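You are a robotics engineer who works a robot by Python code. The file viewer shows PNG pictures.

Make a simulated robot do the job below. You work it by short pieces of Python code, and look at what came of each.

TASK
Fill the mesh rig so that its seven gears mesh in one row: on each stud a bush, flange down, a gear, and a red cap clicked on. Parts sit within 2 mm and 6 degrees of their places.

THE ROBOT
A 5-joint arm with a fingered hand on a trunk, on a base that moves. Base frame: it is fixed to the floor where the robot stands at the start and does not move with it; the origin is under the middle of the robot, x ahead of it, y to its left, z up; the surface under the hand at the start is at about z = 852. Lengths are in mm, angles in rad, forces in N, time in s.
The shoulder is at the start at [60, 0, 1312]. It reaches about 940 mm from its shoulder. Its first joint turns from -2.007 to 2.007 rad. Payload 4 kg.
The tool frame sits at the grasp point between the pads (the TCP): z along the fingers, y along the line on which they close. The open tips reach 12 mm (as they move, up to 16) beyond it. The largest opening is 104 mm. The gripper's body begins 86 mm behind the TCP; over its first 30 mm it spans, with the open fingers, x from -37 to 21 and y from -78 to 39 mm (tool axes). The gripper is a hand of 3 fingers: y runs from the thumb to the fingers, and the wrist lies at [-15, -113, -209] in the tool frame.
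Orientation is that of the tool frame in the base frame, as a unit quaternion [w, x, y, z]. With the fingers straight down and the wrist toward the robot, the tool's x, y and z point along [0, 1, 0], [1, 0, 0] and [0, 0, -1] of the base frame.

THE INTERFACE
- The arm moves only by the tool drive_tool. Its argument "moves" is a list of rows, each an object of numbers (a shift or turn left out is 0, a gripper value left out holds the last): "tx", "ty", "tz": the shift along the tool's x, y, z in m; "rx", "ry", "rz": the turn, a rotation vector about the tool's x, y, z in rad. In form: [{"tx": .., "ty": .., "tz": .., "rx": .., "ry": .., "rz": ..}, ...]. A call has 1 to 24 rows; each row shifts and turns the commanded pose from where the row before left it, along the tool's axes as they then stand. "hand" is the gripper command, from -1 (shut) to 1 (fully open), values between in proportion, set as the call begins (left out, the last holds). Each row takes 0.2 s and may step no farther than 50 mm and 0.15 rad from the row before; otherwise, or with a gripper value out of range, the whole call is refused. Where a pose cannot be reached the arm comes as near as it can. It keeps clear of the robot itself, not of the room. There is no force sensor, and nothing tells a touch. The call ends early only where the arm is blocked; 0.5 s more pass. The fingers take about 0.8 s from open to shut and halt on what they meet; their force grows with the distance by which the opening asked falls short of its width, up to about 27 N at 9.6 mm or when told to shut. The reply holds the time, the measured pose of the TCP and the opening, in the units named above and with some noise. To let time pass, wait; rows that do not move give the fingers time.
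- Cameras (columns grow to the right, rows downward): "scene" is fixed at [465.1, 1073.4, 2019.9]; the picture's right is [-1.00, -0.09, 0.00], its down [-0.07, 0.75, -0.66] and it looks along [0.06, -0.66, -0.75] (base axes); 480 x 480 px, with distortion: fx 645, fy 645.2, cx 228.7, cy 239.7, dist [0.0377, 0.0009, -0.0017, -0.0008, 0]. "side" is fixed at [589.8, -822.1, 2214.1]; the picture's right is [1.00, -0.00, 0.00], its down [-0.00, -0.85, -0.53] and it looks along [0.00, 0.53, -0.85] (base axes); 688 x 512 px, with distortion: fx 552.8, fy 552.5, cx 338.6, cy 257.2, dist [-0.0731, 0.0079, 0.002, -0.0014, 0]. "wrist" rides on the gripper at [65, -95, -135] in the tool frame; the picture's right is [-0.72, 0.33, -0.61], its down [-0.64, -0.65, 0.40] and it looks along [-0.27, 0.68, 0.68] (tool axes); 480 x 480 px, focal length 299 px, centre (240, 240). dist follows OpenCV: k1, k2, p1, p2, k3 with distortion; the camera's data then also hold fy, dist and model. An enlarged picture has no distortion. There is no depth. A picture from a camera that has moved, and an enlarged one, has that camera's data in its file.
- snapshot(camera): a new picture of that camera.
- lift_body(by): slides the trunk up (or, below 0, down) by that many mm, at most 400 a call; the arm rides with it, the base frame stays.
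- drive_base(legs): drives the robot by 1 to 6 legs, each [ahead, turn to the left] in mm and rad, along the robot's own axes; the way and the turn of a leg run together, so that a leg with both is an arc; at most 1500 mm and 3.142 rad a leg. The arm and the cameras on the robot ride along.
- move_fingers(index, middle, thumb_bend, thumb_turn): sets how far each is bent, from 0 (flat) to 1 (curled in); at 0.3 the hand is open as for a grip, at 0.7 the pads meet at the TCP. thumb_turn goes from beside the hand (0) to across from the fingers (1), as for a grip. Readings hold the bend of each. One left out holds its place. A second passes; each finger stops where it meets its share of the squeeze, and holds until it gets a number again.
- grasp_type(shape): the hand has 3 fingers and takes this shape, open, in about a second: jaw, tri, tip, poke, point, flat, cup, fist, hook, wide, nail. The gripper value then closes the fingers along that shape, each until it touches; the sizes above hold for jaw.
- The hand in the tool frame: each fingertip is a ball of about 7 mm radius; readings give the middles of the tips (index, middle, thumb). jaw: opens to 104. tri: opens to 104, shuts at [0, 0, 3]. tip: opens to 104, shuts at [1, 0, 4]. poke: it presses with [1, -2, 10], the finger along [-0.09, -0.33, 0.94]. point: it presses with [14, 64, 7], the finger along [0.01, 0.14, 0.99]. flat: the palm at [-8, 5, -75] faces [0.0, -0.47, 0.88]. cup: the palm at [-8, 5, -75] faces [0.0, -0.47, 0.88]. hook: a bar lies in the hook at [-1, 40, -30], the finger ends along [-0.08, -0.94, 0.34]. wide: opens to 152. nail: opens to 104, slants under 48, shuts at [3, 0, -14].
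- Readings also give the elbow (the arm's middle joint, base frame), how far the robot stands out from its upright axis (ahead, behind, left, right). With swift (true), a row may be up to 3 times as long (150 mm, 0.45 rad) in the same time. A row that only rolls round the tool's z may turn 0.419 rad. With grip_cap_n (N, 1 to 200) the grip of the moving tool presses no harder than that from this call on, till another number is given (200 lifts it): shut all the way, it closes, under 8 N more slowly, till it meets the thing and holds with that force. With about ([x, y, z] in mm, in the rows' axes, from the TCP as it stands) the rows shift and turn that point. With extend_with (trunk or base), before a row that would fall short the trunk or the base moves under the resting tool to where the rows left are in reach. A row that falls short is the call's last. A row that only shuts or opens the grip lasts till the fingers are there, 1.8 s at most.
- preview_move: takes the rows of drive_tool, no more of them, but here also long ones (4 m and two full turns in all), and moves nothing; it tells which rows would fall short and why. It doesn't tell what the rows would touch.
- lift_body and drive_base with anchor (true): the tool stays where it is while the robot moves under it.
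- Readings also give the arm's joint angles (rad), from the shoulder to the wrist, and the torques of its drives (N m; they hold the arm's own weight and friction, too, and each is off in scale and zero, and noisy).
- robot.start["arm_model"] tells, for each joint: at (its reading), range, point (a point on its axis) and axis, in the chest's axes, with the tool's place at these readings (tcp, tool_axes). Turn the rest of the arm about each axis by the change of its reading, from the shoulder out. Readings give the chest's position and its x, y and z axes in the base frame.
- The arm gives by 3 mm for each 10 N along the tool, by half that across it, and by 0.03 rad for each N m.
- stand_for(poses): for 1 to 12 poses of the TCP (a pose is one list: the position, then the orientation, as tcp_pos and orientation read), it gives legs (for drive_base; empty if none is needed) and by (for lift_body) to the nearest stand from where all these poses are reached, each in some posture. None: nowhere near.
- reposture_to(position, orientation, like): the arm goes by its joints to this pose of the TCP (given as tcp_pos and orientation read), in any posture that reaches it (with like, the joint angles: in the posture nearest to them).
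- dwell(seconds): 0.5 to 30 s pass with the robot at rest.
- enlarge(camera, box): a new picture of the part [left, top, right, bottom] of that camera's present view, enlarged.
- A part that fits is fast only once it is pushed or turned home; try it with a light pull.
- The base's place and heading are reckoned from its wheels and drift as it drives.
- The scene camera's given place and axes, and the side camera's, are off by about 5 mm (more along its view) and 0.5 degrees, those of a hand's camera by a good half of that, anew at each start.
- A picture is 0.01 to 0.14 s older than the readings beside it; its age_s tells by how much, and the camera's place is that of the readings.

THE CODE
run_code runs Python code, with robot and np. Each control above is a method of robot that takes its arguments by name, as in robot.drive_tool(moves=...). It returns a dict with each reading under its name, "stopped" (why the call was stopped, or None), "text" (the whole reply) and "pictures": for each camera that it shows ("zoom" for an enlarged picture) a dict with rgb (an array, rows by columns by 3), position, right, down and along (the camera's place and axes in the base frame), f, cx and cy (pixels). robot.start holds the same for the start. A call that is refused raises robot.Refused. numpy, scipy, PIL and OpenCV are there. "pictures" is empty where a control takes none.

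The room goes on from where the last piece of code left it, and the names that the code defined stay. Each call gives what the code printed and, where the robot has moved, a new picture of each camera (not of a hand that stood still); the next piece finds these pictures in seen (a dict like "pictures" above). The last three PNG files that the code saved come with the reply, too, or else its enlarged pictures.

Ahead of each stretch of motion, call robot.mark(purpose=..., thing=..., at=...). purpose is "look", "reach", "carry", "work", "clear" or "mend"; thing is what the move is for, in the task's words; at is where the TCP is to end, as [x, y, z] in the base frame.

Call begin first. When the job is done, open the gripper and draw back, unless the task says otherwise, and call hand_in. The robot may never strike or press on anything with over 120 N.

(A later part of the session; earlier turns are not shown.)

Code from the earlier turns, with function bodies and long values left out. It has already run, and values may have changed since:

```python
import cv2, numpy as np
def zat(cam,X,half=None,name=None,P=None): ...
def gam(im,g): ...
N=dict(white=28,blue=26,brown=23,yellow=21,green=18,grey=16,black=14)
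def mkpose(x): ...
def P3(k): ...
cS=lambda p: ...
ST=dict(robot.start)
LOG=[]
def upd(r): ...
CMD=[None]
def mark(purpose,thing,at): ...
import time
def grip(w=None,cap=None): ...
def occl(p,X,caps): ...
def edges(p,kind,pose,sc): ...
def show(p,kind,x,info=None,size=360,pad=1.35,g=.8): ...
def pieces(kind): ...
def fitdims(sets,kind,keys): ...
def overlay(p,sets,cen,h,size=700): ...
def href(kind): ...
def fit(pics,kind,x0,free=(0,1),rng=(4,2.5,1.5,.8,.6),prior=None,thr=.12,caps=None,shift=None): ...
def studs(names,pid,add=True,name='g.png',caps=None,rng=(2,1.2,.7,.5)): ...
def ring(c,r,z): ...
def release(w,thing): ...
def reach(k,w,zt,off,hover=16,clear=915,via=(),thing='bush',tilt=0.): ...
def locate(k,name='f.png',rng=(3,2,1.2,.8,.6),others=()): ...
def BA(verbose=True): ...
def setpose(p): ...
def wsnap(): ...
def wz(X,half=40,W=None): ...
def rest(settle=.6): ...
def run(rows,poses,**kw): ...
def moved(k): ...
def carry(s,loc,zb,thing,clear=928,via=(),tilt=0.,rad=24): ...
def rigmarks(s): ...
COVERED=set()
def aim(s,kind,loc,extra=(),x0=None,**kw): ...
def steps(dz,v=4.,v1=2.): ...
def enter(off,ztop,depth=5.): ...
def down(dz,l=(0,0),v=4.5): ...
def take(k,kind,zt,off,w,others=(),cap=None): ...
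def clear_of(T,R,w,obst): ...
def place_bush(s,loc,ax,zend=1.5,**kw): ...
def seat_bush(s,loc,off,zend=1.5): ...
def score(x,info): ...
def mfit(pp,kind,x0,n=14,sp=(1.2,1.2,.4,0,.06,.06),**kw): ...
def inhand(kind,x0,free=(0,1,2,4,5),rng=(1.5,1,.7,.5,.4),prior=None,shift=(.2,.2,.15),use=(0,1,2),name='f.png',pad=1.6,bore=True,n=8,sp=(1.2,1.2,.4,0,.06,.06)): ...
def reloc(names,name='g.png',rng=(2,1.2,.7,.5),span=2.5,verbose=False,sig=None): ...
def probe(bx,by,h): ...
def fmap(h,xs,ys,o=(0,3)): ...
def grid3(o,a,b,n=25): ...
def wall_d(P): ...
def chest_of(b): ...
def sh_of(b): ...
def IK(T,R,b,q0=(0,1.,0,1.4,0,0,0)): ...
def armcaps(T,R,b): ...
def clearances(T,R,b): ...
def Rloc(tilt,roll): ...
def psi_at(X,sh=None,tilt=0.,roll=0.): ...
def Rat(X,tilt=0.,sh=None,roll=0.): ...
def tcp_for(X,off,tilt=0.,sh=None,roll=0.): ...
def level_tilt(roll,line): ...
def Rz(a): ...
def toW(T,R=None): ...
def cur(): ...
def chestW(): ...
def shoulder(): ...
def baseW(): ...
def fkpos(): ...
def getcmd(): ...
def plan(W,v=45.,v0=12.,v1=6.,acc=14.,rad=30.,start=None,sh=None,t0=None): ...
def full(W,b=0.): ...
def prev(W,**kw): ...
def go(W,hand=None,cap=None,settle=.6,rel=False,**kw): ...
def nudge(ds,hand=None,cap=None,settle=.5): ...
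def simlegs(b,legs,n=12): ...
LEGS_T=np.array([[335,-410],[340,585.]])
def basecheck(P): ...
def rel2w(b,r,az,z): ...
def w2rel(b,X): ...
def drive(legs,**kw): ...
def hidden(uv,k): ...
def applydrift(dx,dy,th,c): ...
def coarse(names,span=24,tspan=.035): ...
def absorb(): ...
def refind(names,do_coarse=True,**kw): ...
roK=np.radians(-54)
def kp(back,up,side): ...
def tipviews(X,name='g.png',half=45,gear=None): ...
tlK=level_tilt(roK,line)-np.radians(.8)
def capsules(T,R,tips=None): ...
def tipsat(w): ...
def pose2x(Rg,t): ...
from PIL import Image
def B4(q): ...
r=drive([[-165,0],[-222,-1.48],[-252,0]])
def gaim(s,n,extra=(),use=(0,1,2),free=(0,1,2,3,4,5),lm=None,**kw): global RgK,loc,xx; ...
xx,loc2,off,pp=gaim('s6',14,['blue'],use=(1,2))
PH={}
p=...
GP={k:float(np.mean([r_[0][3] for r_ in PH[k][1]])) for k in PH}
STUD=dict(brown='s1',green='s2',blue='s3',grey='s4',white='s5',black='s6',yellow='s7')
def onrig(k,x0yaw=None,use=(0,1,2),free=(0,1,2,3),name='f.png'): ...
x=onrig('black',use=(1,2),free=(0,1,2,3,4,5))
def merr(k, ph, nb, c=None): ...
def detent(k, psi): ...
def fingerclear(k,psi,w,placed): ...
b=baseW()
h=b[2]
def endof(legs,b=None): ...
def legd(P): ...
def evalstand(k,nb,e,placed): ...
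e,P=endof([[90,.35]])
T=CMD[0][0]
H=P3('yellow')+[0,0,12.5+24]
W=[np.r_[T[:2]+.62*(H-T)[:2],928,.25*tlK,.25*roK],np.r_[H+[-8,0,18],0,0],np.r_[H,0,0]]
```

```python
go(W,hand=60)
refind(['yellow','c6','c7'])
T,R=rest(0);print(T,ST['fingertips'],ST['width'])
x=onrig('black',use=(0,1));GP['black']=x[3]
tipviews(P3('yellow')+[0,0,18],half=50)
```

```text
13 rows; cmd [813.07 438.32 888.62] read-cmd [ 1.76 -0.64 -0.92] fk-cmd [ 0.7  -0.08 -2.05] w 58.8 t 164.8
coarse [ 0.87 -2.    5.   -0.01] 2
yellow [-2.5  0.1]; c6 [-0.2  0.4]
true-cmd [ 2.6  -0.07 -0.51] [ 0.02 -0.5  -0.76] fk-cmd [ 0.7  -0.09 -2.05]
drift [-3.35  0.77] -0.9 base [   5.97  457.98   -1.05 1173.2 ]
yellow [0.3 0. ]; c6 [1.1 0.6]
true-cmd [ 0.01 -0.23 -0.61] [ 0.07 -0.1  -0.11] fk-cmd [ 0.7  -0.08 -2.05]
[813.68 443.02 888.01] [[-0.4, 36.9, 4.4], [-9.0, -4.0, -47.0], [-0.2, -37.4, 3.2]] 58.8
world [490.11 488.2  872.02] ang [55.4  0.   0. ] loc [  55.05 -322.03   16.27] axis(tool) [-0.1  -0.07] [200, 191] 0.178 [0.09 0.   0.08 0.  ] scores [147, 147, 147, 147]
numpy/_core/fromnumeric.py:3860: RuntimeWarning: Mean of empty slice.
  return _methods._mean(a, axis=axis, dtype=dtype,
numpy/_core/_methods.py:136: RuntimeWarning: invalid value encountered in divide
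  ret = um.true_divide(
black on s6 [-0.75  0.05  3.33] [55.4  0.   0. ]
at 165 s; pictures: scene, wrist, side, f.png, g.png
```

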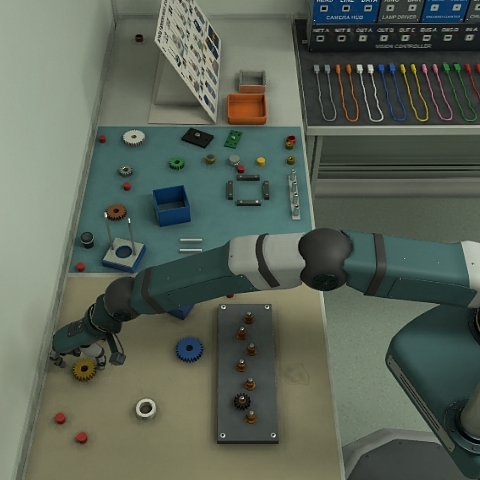

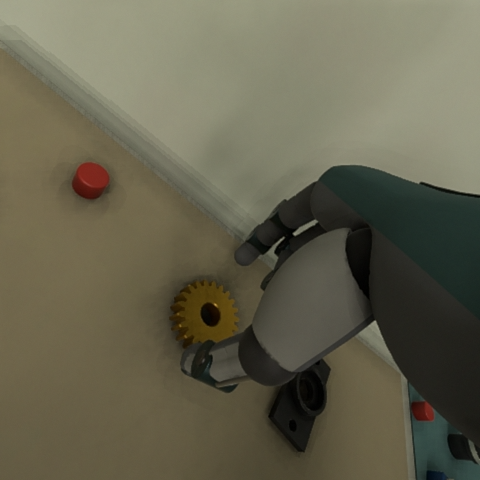

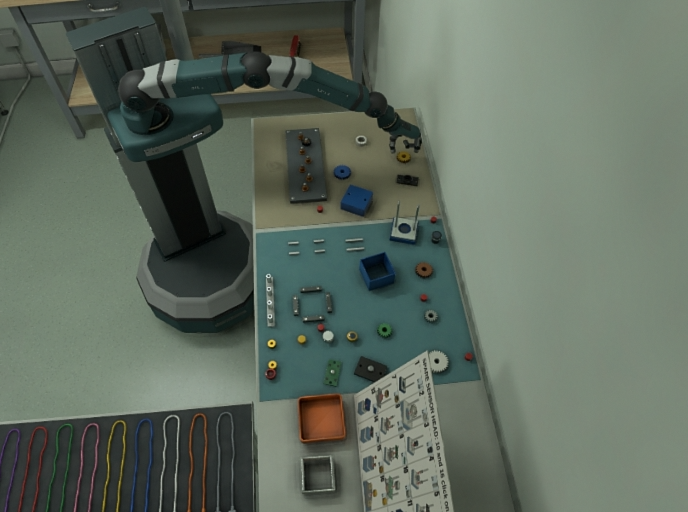

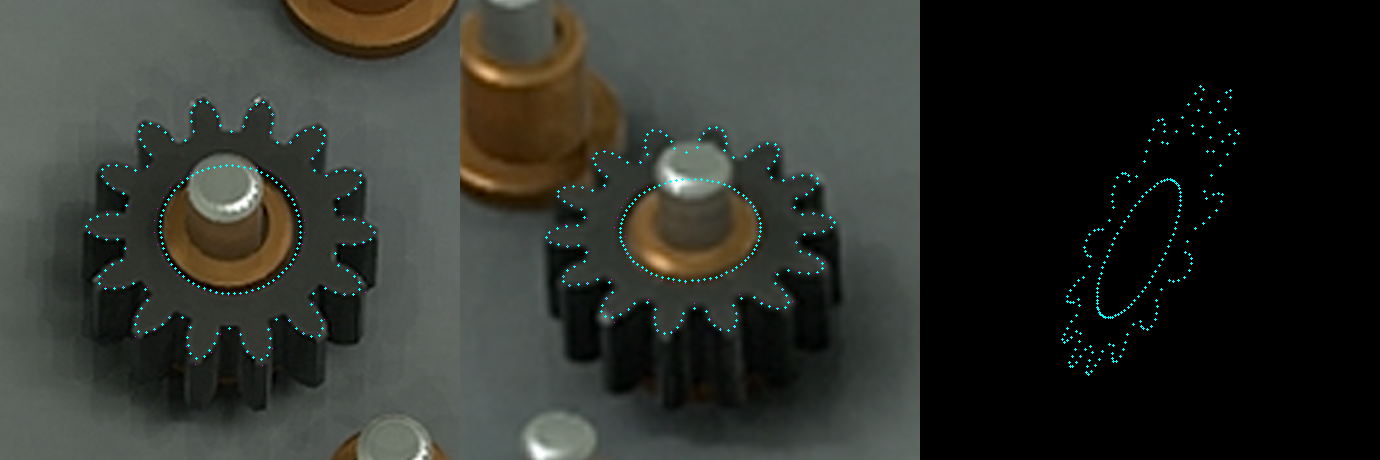

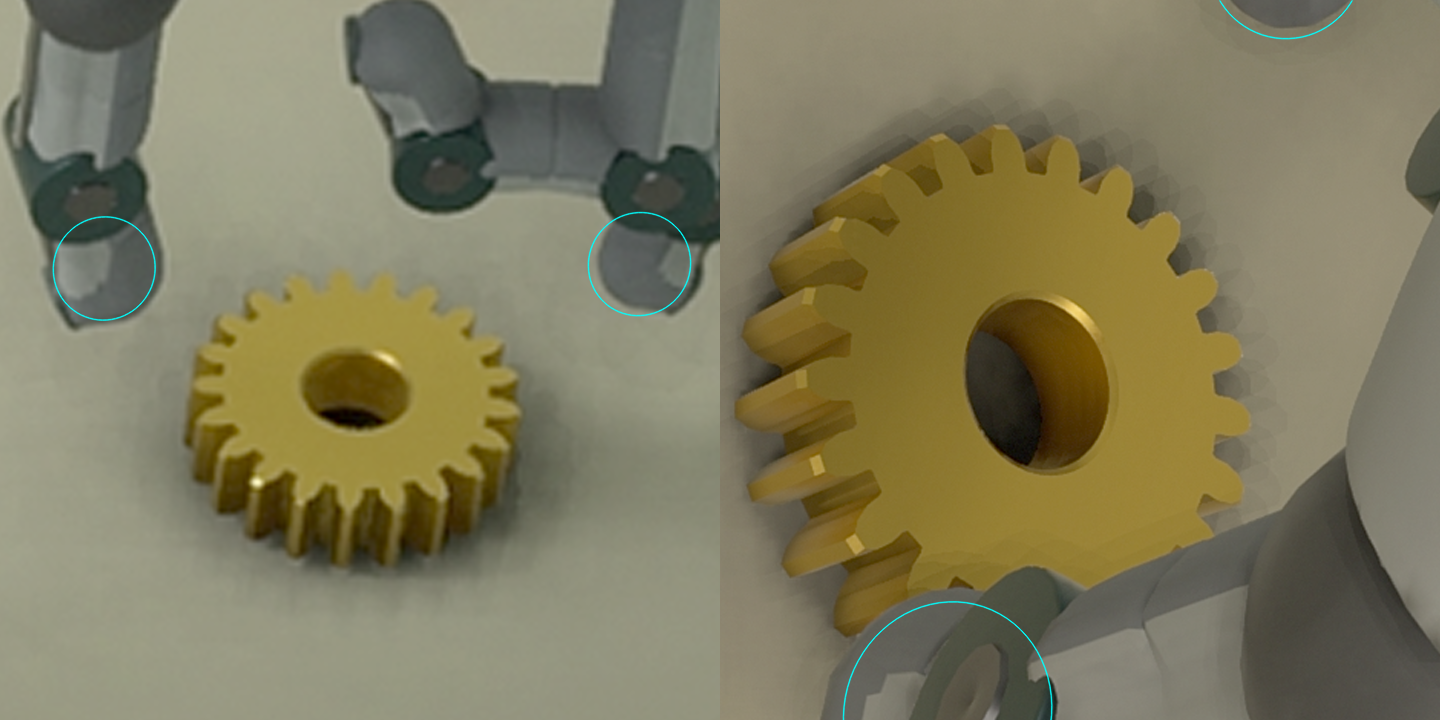

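```python
def seats(k,psi):
    n=N[k];g=GP[k]+(np.arange(n)+.5)*2*np.pi/n;wr=lambda a:(a+np.pi)%(2*np.pi)-np.pi
    best=None
    for i in np.argsort(abs(wr(g-psi)))[:2]:
        for j in np.argsort(abs(wr(g-psi-np.pi)))[:2]:
            if abs(wr(g[i]-g[j]-np.pi))>1.01*np.pi/n: continue
            a=np.array([np.cos(g[i]),np.sin(g[i])]);c=np.array([np.cos(g[j]),np.sin(g[j])])
            rot=wr(psi-np.arctan2(*(a-c)[::-1]))
            if best is None or abs(rot)<abs(best[1]): best=((a+c)/2*(n+8),rot)
    return best
def gtake(k,zt=12.5,frac=.8,dw=-3.3,extra=(0,0)):
    T,R=rest(0);psi=psi_at(T);m,rot=seats(k,psi)
    G=P3(k)+np.r_[frac*m+np.array(extra),zt];d=G-T;print('seat offset',m,'turn',np.degrees(rot),'move',d)
    l=np.r_[d[:2],0];dz=d[2]
    nudge([.45*l+[0,0,.14*dz],.45*l+[0,0,.24*dz],.1*l+[0,0,.28*dz],[0,0,.22*dz],[0,0,.12*dz]])
    return G
G=gtake('yellow')
reloc(['yellow','c6'])
T,R=rest(0);print(T-G)
tipviews(P3('yellow')+[0,0,10],half=45)
```

```text
seat offset [ 0.08 -2.17] turn -0.5643324073749296 move [ -0.61  -6.4  -23.34]
5 rows; cmd [813.06 436.85 865.28] fk-cmd [ 0.57 -0.57  1.19] w 58.8 torq [0.09, -24.29, -7.05, -0.8] t 166.1
yellow [ 0.9 -0.3]; c6 [ 1.5 -0.5]
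true-cmd [-0.84  0.35  0.03] [ 0.09 -0.04 -0.12] fk-cmd [ 0.57 -0.57  1.19]
[-0.85  0.58  0.64]
at 166 s; pictures: scene, wrist, side, g.png
```

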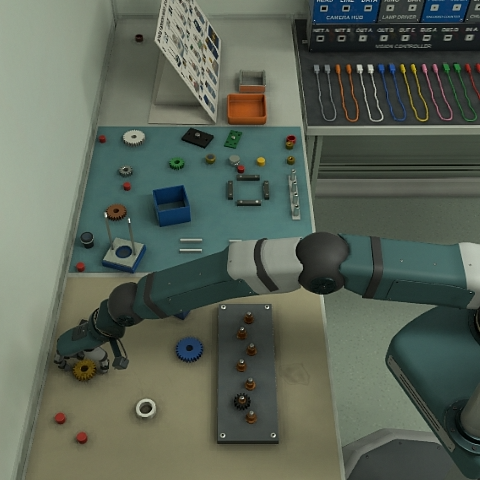

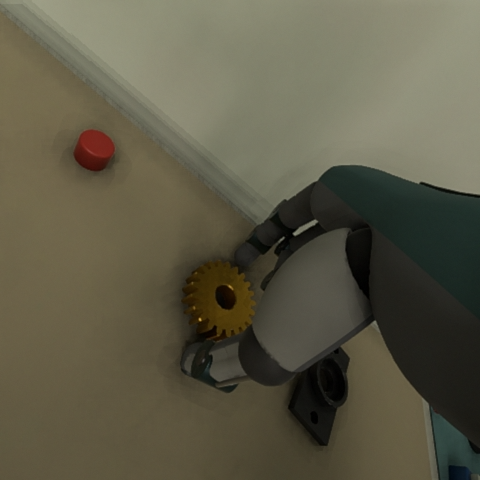

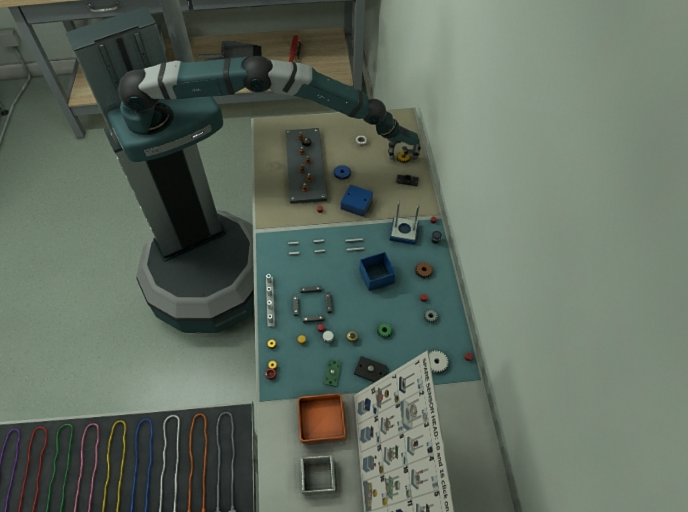

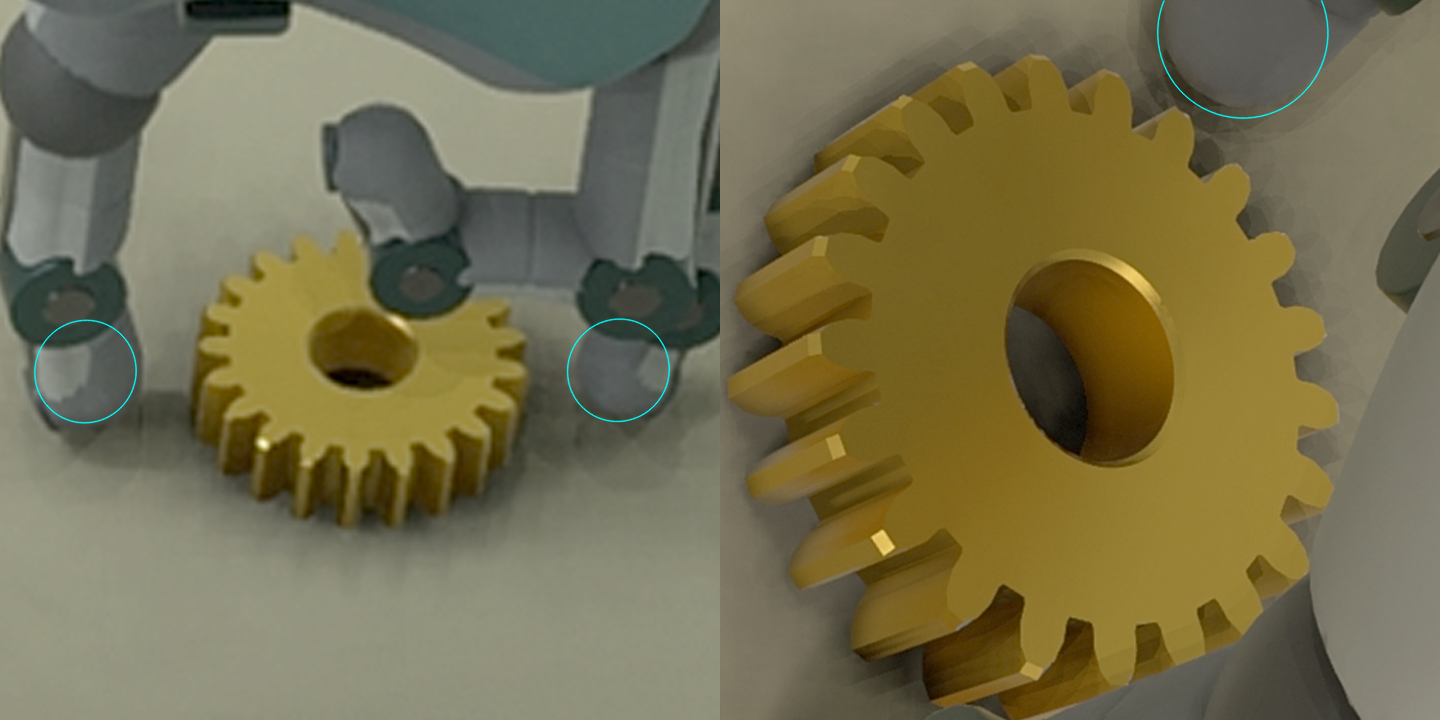

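```python
X0=P3('yellow');moved('yellow')
grip(38.7);time.sleep(.3)
reloc(['c6','c7'])
xx,loc,ax,pp=inhand(21,np.r_[X0,GP['yellow'],0,0],free=(0,1,2,3,4,5),sp=(1,1,.4,.05,.02,.02))
T,R=rest(0);print(xx[:3]-X0,np.degrees(xx[3]-GP['yellow']),np.degrees(xx[4:]))
p0=psi_at(T);p1=psi_at(P3('s7'));print('mesh err',merr('yellow',xx[3]+p1-p0,'black'))
```

```text
grip w 38.7 [0.55, 0.96, 0.54, 1.0] [[-0.1, 24.7, 5.0], [-8.8, -3.7, -52.1], [-0.3, -29.1, 3.3]] t 167.6 None
c6 [ 1.4 -0.4]
true-cmd [-0.7   0.48 -0.51] [ 0.08  0.03 -0.05] fk-cmd [-0.07 -0.59  0.24]
world [812.   439.3  852.21] ang [ 6.51 -0.21  0.01] loc [ 1.97 -0.29 12.56] axis(tool) [ 0.23 -0.07] [233, 225, 122] 0.164 [-0.1  -0.18  0.01 -0.02 -0.1   0.03] scores [181, 179, 179, 177]
[-1.16  1.04  0.07] 0.05432099599158448 [-0.21  0.01]
mesh err -0.10332050242306433
at 168 s; pictures: scene, wrist, side, g.png, f.png
```

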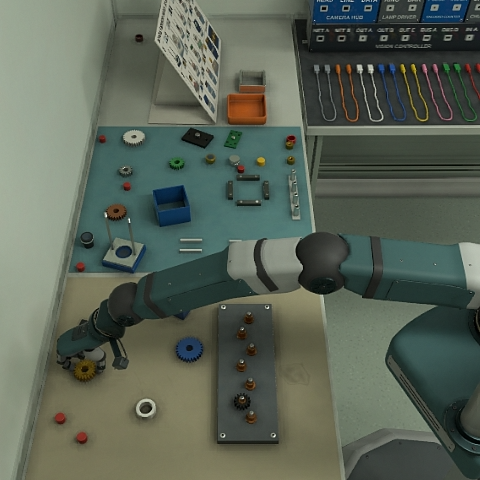

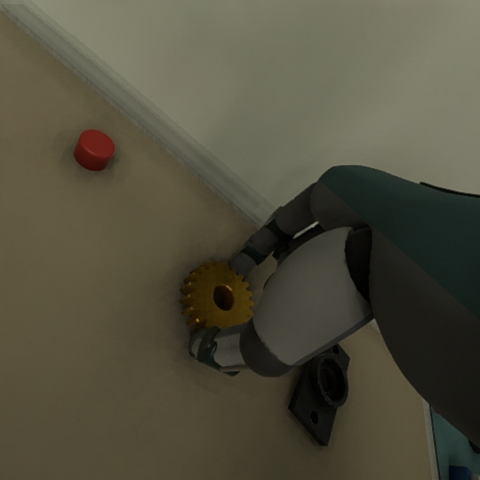

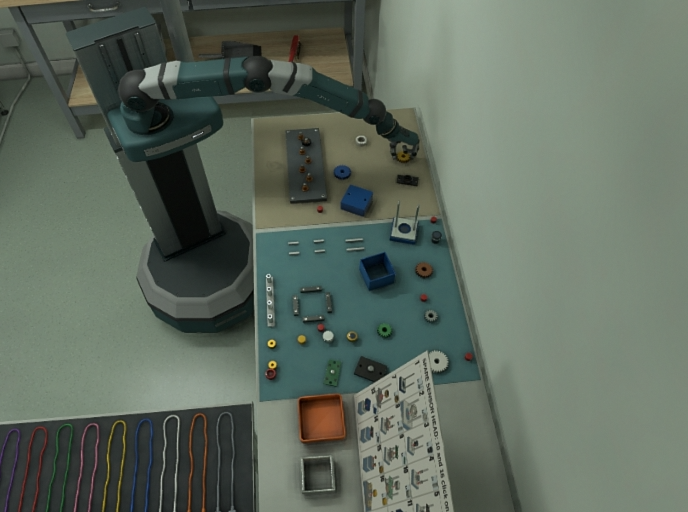

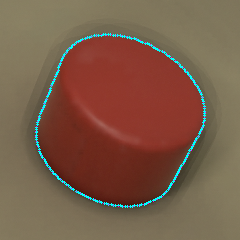

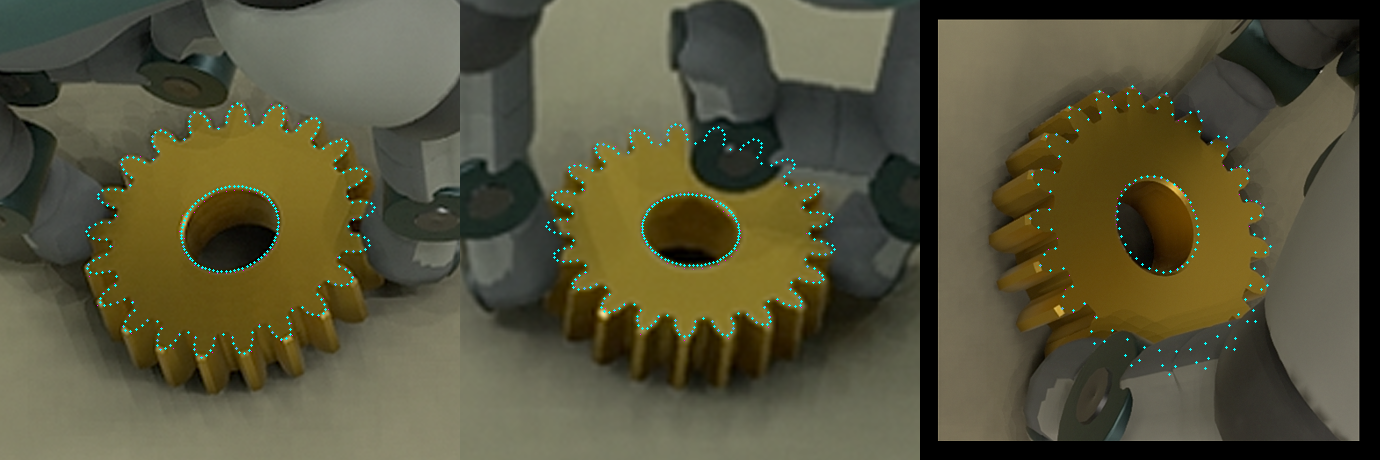

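```python
for i in range(3):
    r=robot.snapshot(camera='wrist');print(r['width'],r['bend'],r['fingertips'],r['time_s'])
upd(r)
tipviews(X0+[0,0,10],half=40)
p=cS(zat('scene',X0+[0,0,10],22));Image.fromarray(gam(p['rgb'],.7)).resize((800,800)).save('a.png')
```

```text
Traceback (most recent call last):
  File "code110", line 2, in <module>
    r=robot.snapshot(camera='wrist');print(r['width'],r['bend'],r['fingertips'],r['time_s'])
                                           ~^^^^^^^^^
KeyError: 'width'
at 168 s; pictures: none, as the robot has not moved
```

```python
print(r.keys(), r['text'][:400])
tipviews(X0+[0,0,10],half=40)
p=cS(zat('scene',X0+[0,0,10],22));Image.fromarray(gam(p['rgb'],.7)).resize((800,800)).save('a.png')
print([(l.get('time_s'),l.get('width'),l.get('fingertips')) for l in LOG[-12:]])
```

```text
dict_keys(['stopped', 'text', 'taken', 'pictures']) taken
[(148.2, 28.6, [[1.5, 21.0, 4.2], [-9.1, -3.1, -57.4], [0.3, -20.3, 3.1]]), (153.5, 29.5, [[-0.6, 21.4, 3.0], [-9.6, -3.5, -54.7], [-0.5, -19.0, 1.8]]), (154.2, 27.0, [[0.1, 21.2, 4.6], [-9.1, -2.6, -56.6], [-0.8, -19.5, 3.3]]), (155.9, 28.0, [[0.1, 21.2, 4.6], [-8.7, -4.0, -55.4], [0.5, -20.2, 3.5]]), (157.3, 28.0, [[0.1, 21.2, 4.6], [-8.7, -4.0, -55.4], [0.5, -20.2, 3.5]]), (158.0, 28.0, [[0.1, 21.2, 4.6], [-8.7, -4.0, -55.4], [-0.8, -19.0, 1.7]]), (159.1, 35.7, [[-0.2, 25.0, 4.5], [-8.4, -3.9, -49.9], [0.3, -25.5, 3.6]]), (160.2, 36.2, [[-0.2, 25.0, 4.5], [-9.0, -4.0, -47.0], [0.3, -25.5, 3.6]]), (161.8, 36.2, [[-0.2, 25.0, 4.5], [-9.0, -4.0, -47.0], [0.3, -25.5, 3.6]]), (164.8, 58.8, [[-0.4, 36.9, 4.4], [-9.0, -4.0, -47.0], [-0.2, -37.4, 3.2]]), (166.1, 58.8, [[-0.4, 36.9, 4.4], [-9.0, -4.0, -47.0], [-0.2, -37.4, 3.2]]), (167.6, 38.7, [[-0.1, 24.7, 5.0], [-8.8, -3.7, -52.1], [-0.3, -29.1, 3.3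]])]
at 168 s; pictures: g.png, a.png
```

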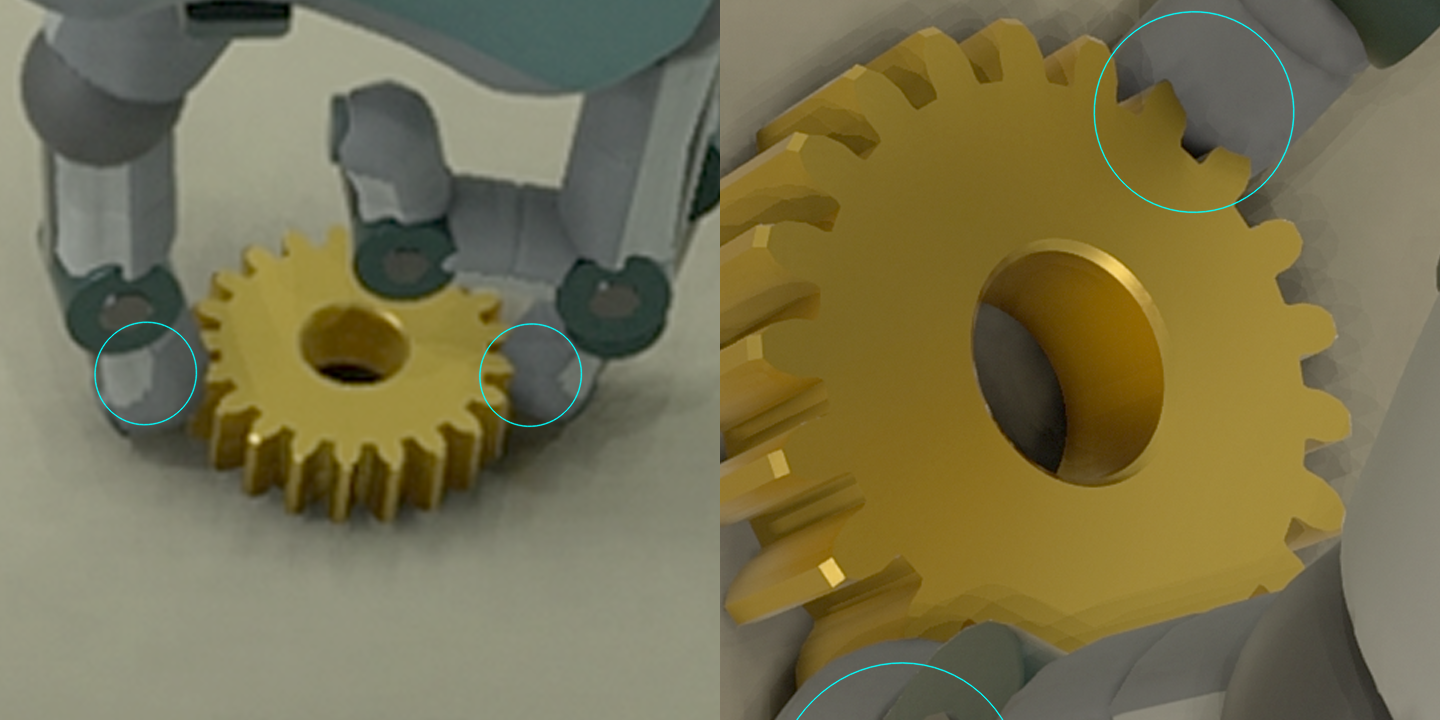

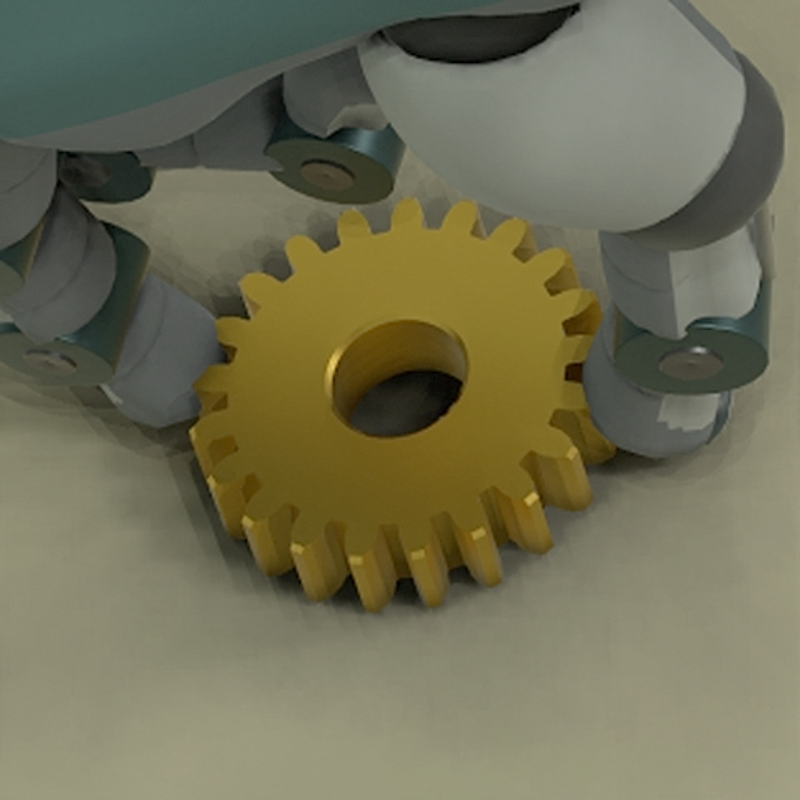

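```python
grip(34.7);time.sleep(.3)
reloc(['c6'])
xx,loc,ax,pp=inhand(21,xx,free=(0,1,2,3,4,5),sp=(1,1,.4,.05,.02,.02))
T,R=rest(0);print(xx[:3]-X0,np.degrees(xx[3]-GP['yellow']),np.degrees(xx[4:]))
p0=psi_at(T);p1=psi_at(P3('s7'));print('mesh err',merr('yellow',xx[3]+p1-p0,'black'))
print(np.shape(mkpose(xx)[0]))
```

```text
grip w 37.6 [0.55, 0.98, 0.54, 1.0] [[-0.1, 24.7, 5.0], [-8.6, -4.3, -54.9], [-0.3, -29.1, 3.3]] t 168.0 None
c6 [ 1.1 -0.6]
true-cmd [-0.55  0.61 -0.38] [ 0.07  0.04 -0.05] fk-cmd [-0.13 -0.59  0.24]
world [811.88 439.27 852.16] ang [ 5.9   0.07 -0.13] loc [ 1.81 -0.57 12.74] axis(tool) [-0.03 -0.19] [224, 228, 125] 0.177 [ 0.01 -0.09  0.05 -0.01 -0.05  0.01] scores [179, 171, 170, 170]
[-1.29  1.01  0.02] -0.5579451037885317 [ 0.07 -0.13]
mesh err -0.3314314610916936
(3, 3)
at 168 s; pictures: scene, wrist, side, g.png, f.png
```

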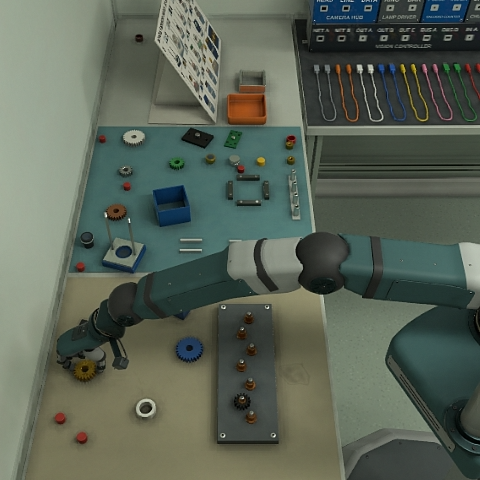

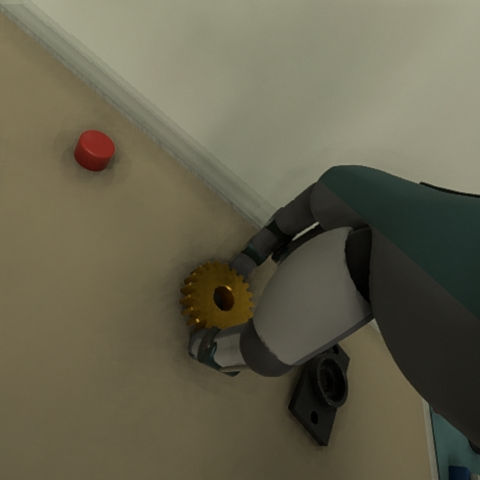

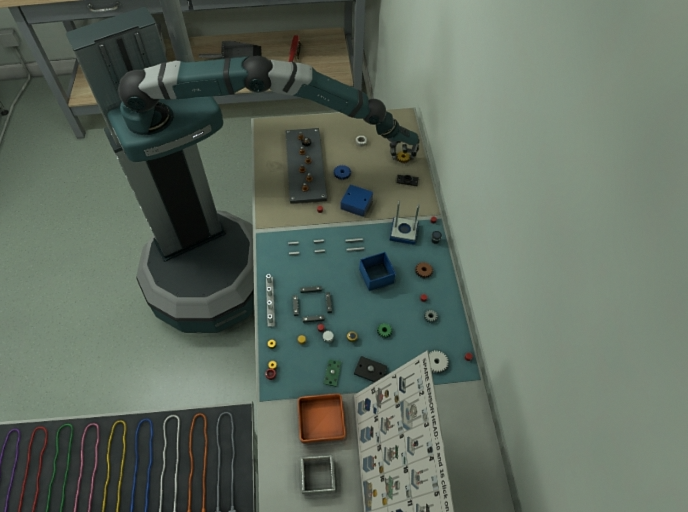

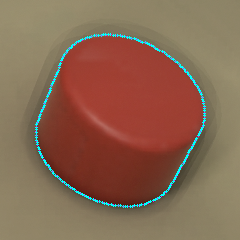

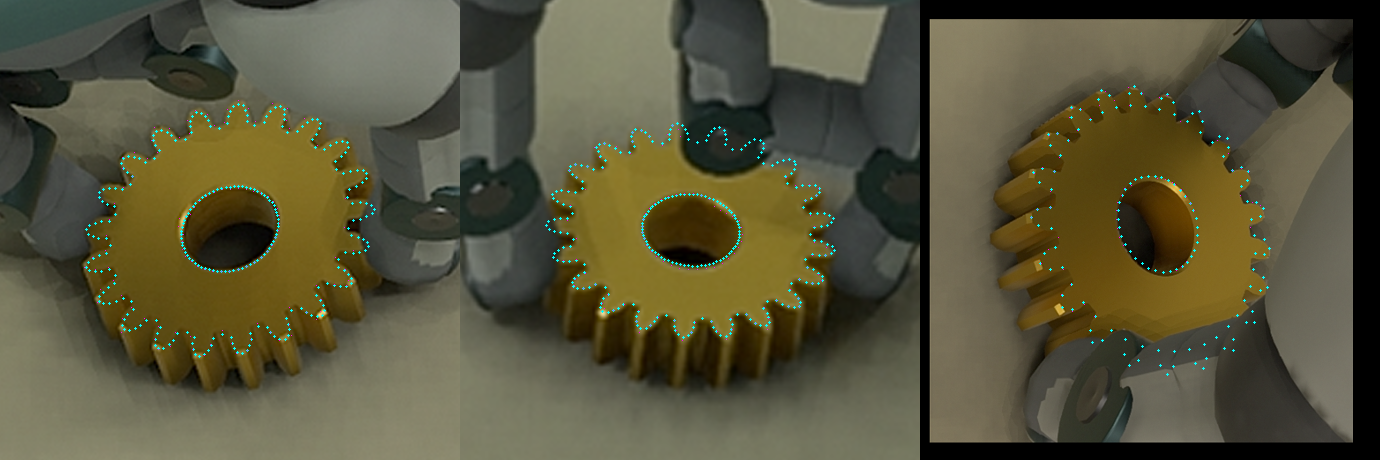

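```python
RgK=R.T@mkpose(xx)[0]
carry('s7',loc,32.,'yellow gear',clear=925)
time.sleep(.3)
refind(['s5','s4','blue','c6','c7'])
x=onrig('black',use=(0,1),name='a.png')
xx,loc2,off,pp=gaim('s7',21,lm=['s5','s4','blue','c6','c7'])
print('mesh err',merr('yellow',xx[3],'black'))
```

```text
13 rows; cmd [471.67 514.92 913.38] read-cmd [-1.37 -1.45 -1.08] fk-cmd [-2.67 -2.37 -1.32] w 38.0 t 171.0
coarse [ 1.94 -2.   -3.    0.01] 4
s5 [-2.2 -0.6] BAD; s4 [ 1.2 -0.1]; c6 [0.4 0. ]; c7 [0.9 0.1]
true-cmd [-0.92 -0.43 -0.7 ] [-0.12 -0.09 -0.07] fk-cmd [-2.66 -2.39 -1.32]
drift [-3.07 -5.59] -0.55 base [   3.51  451.67   -1.04 1173.2 ]
s5 [0. 0.] BAD; s4 [ 0.4 -0.5]; c6 [-0.5  0.1]; c7 [-0.1  0.1]
true-cmd [-0.07  0.15 -0.26] [-0.06  0.02  0.05] fk-cmd [-2.66 -2.39 -1.32]
world [490.32 487.34 872.38] ang [54.89  0.    0.  ] loc [-28.4   15.88  40.74] axis(tool) [0.02 0.06] [28, 188] 0.305 [ 0.08  0.    0.08 -0.  ] scores [44, 43, 40, 37]
black on s6 [-0.8  -0.61  3.74] [54.89  0.    0.  ]
s5 [0. 0.] BAD; s4 [ 0.4 -0.4]; c6 [-0.5  0. ]; c7 [-0.   0.1]
true-cmd [-0.07  0.13 -0.24] [-0.06  0.02  0.03] fk-cmd [-2.66 -2.39 -1.32]
world [467.86 512.63 899.63] ang [16.61 -3.51 -0.28] loc [ 1.16 -0.59 13.51] axis(tool) [3.51 0.54] [248, 252, 135] 0.153 [ 0.2   0.03 -0.02  0.19  0.07 -0.14] scores [246, 245, 245, 245]
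OFF [-2.89 -3.87 30.99] yaw/tilt [16.61 -3.51 -0.28] pred [-3.01 -3.23 31.76] [17.09  0.11 -0.23]
mesh err -0.48157555043527717
at 171 s; pictures: scene, wrist, side, a.png, g.png, f.png
```

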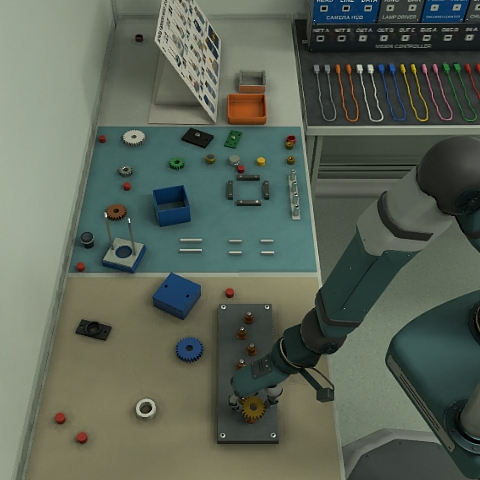

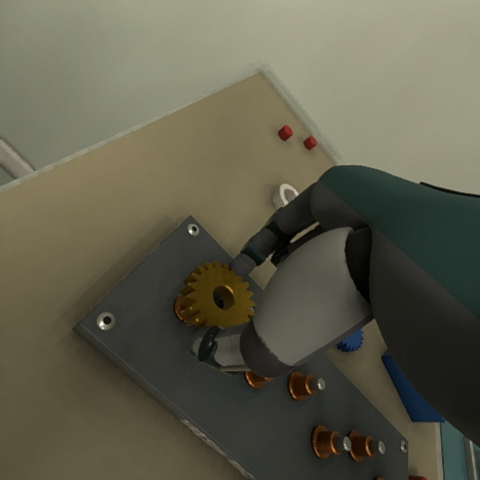

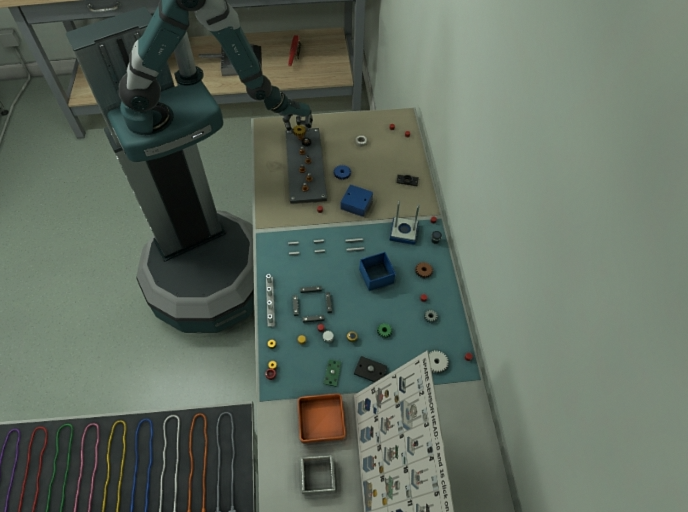

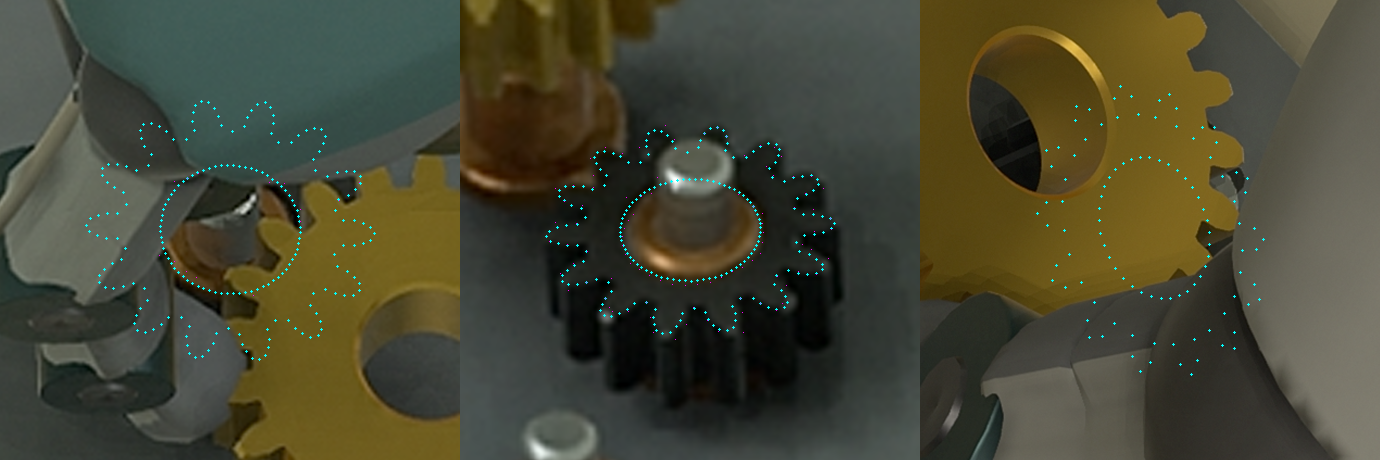

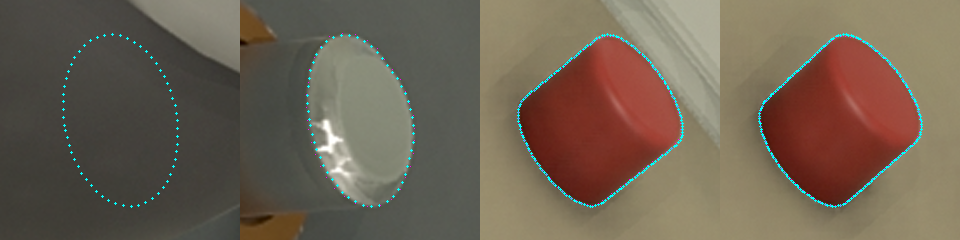

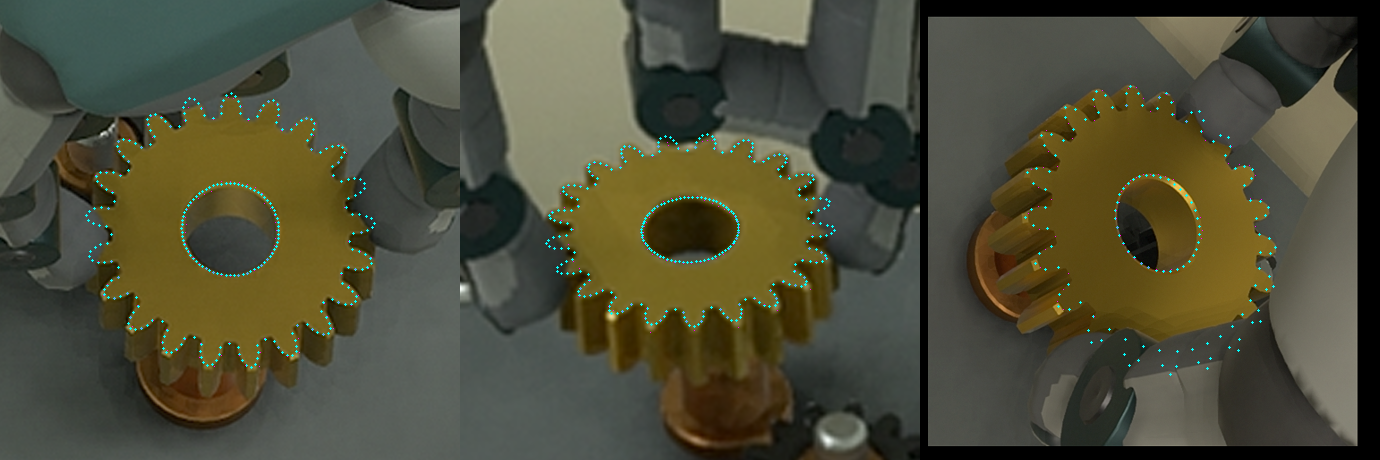

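```python
loc=loc2.copy();T,R=rest(0);RgK=R.T@mkpose(xx)[0]
d=np.r_[-off[:2],0]
nudge([.55*d+[0,0,-1.5],.4*d+[0,0,-3],.05*d+[0,0,-4],[0,0,-2.8]])
xx,loc2,off,pp=gaim('s7',21,lm=['s4','s3','s2','c6','c7'])
print('mesh err',merr('yellow',xx[3],'black',xx))
```

```text
4 rows; cmd [471.64 515.36 902.08] fk-cmd [-1.   -0.96 -0.14] w 37.3 torq [-0.98, -13.98, -3.5, -0.9] t 172.3
s4 [-1.8 -1. ]; s3 [-1.7 -1. ] BAD; s2 [-2.  -0.5]; c6 [-4.6 -2. ] BAD; c7 [-3.8 -2.1]
true-cmd [1.04 1.32 0.49] [-0.12 -0.02 -0.11] fk-cmd [-1.   -0.96 -0.14]
world [471.63 518.28 889.18] ang [18.13 -3.05  0.02] loc [ 1.79 -0.69 13.39] axis(tool) [2.94 0.82] [240, 242, 158] 0.155 [ 0.17  0.09 -0.02  0.15  0.09 -0.1 ] scores [244, 244, 244, 244]
OFF [ 1.05  1.84 20.55] yaw/tilt [18.13 -3.05  0.02] pred [ 1.29  1.24 20.43] [17.16 -3.54 -0.38]
mesh err 1.9351782388402887
at 172 s; pictures: scene, wrist, side, g.png, f.png
```

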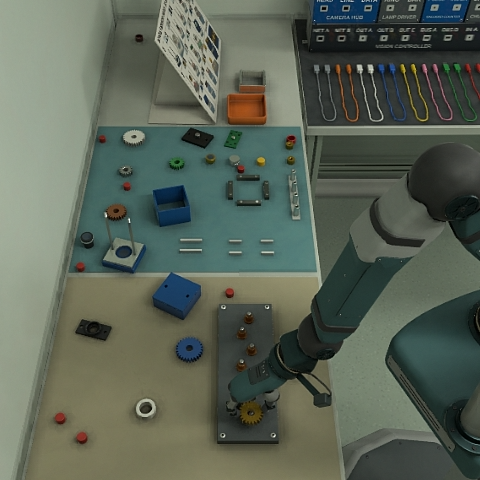

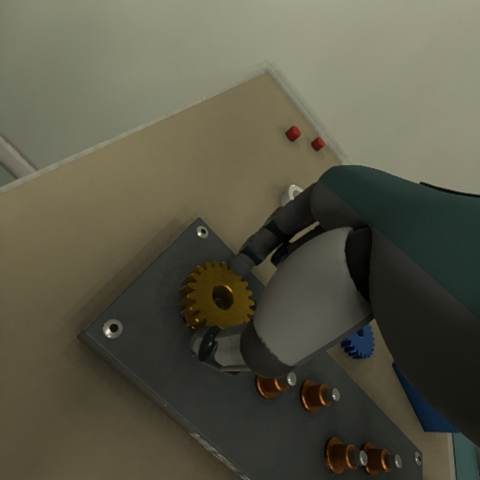

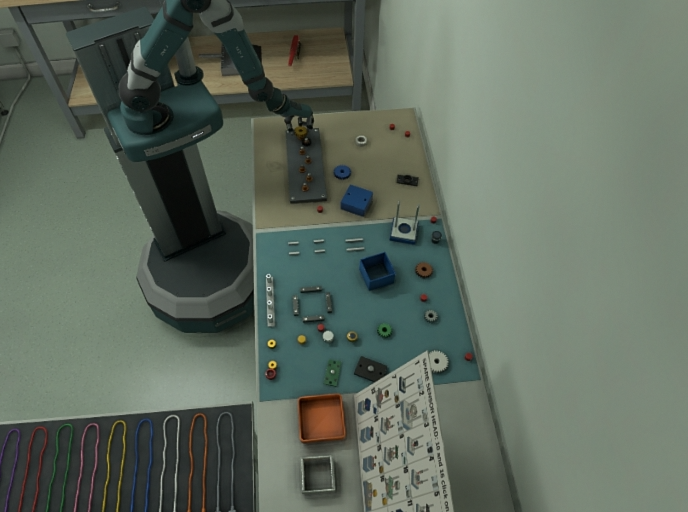

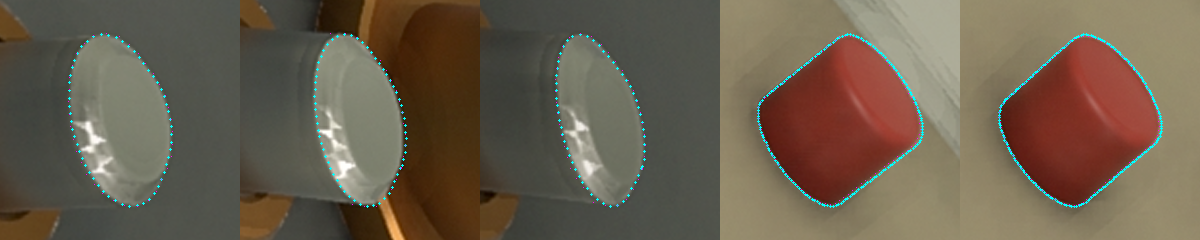

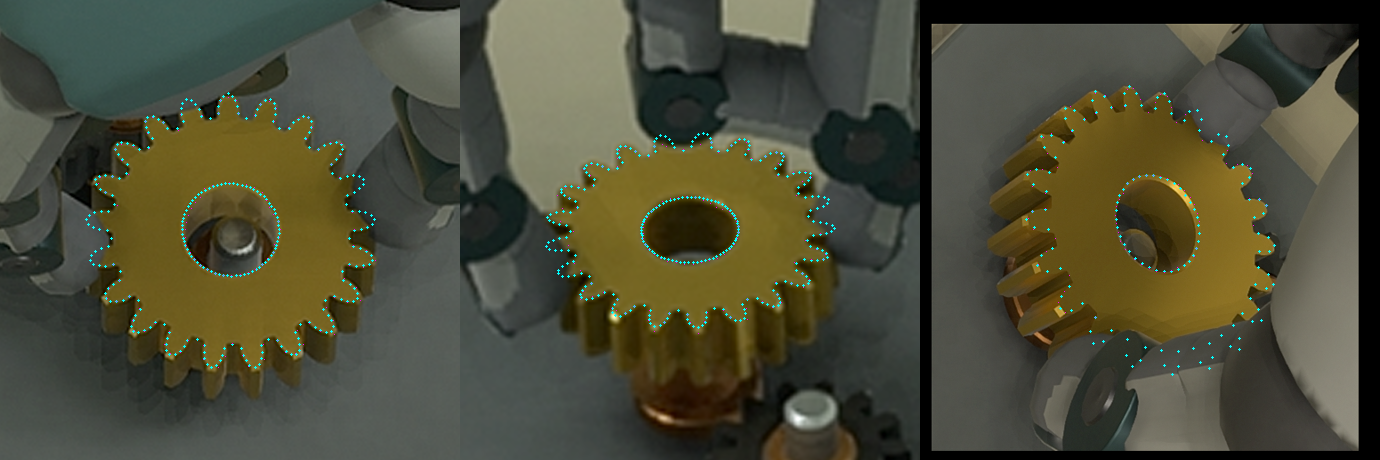

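```python
loc=loc2.copy();T,R=rest(0);RgK=R.T@mkpose(xx)[0]
enter(off,17.,4.)
xx,loc2,off,pp=gaim('s7',21,lm=['s4','s3','s2','c6','c7'])
print('mesh err',merr('yellow',xx[3],'black',xx))
```

```text
6 rows; cmd [470.59 513.53 894.53] fk-cmd [-0.36 -0.76 -0.46] w 36.7 torq [-0.69, -14.75, -3.03, -0.87] t 174.0
s4 [-1.2 -1.5]; s3 [-1.3 -1.5] BAD; s2 [-1.7 -1.2]; c6 [-1.7 -2.3]; c7 [-0.8 -2.1]
true-cmd [ 0.94  1.1  -0.19] [-0.05 -0.06 -0.18] fk-cmd [-0.36 -0.76 -0.46]
world [470.31 515.62 880.16] ang [16.59 -3.51 -0.79] loc [ 1.26 -0.98 14.18] axis(tool) [3.53 0.06] [246, 250, 162] 0.145 [ 0.13  0.14  0.04  0.07  0.1  -0.02] scores [262, 261, 261, 261]
OFF [-0.13 -0.76 11.53] yaw/tilt [16.59 -3.51 -0.79] pred [ 0.03 -0.17 12.32] [18.   -3.1   0.08]
mesh err -1.059272659782498
at 174 s; pictures: scene, wrist, side, g.png, f.png
```

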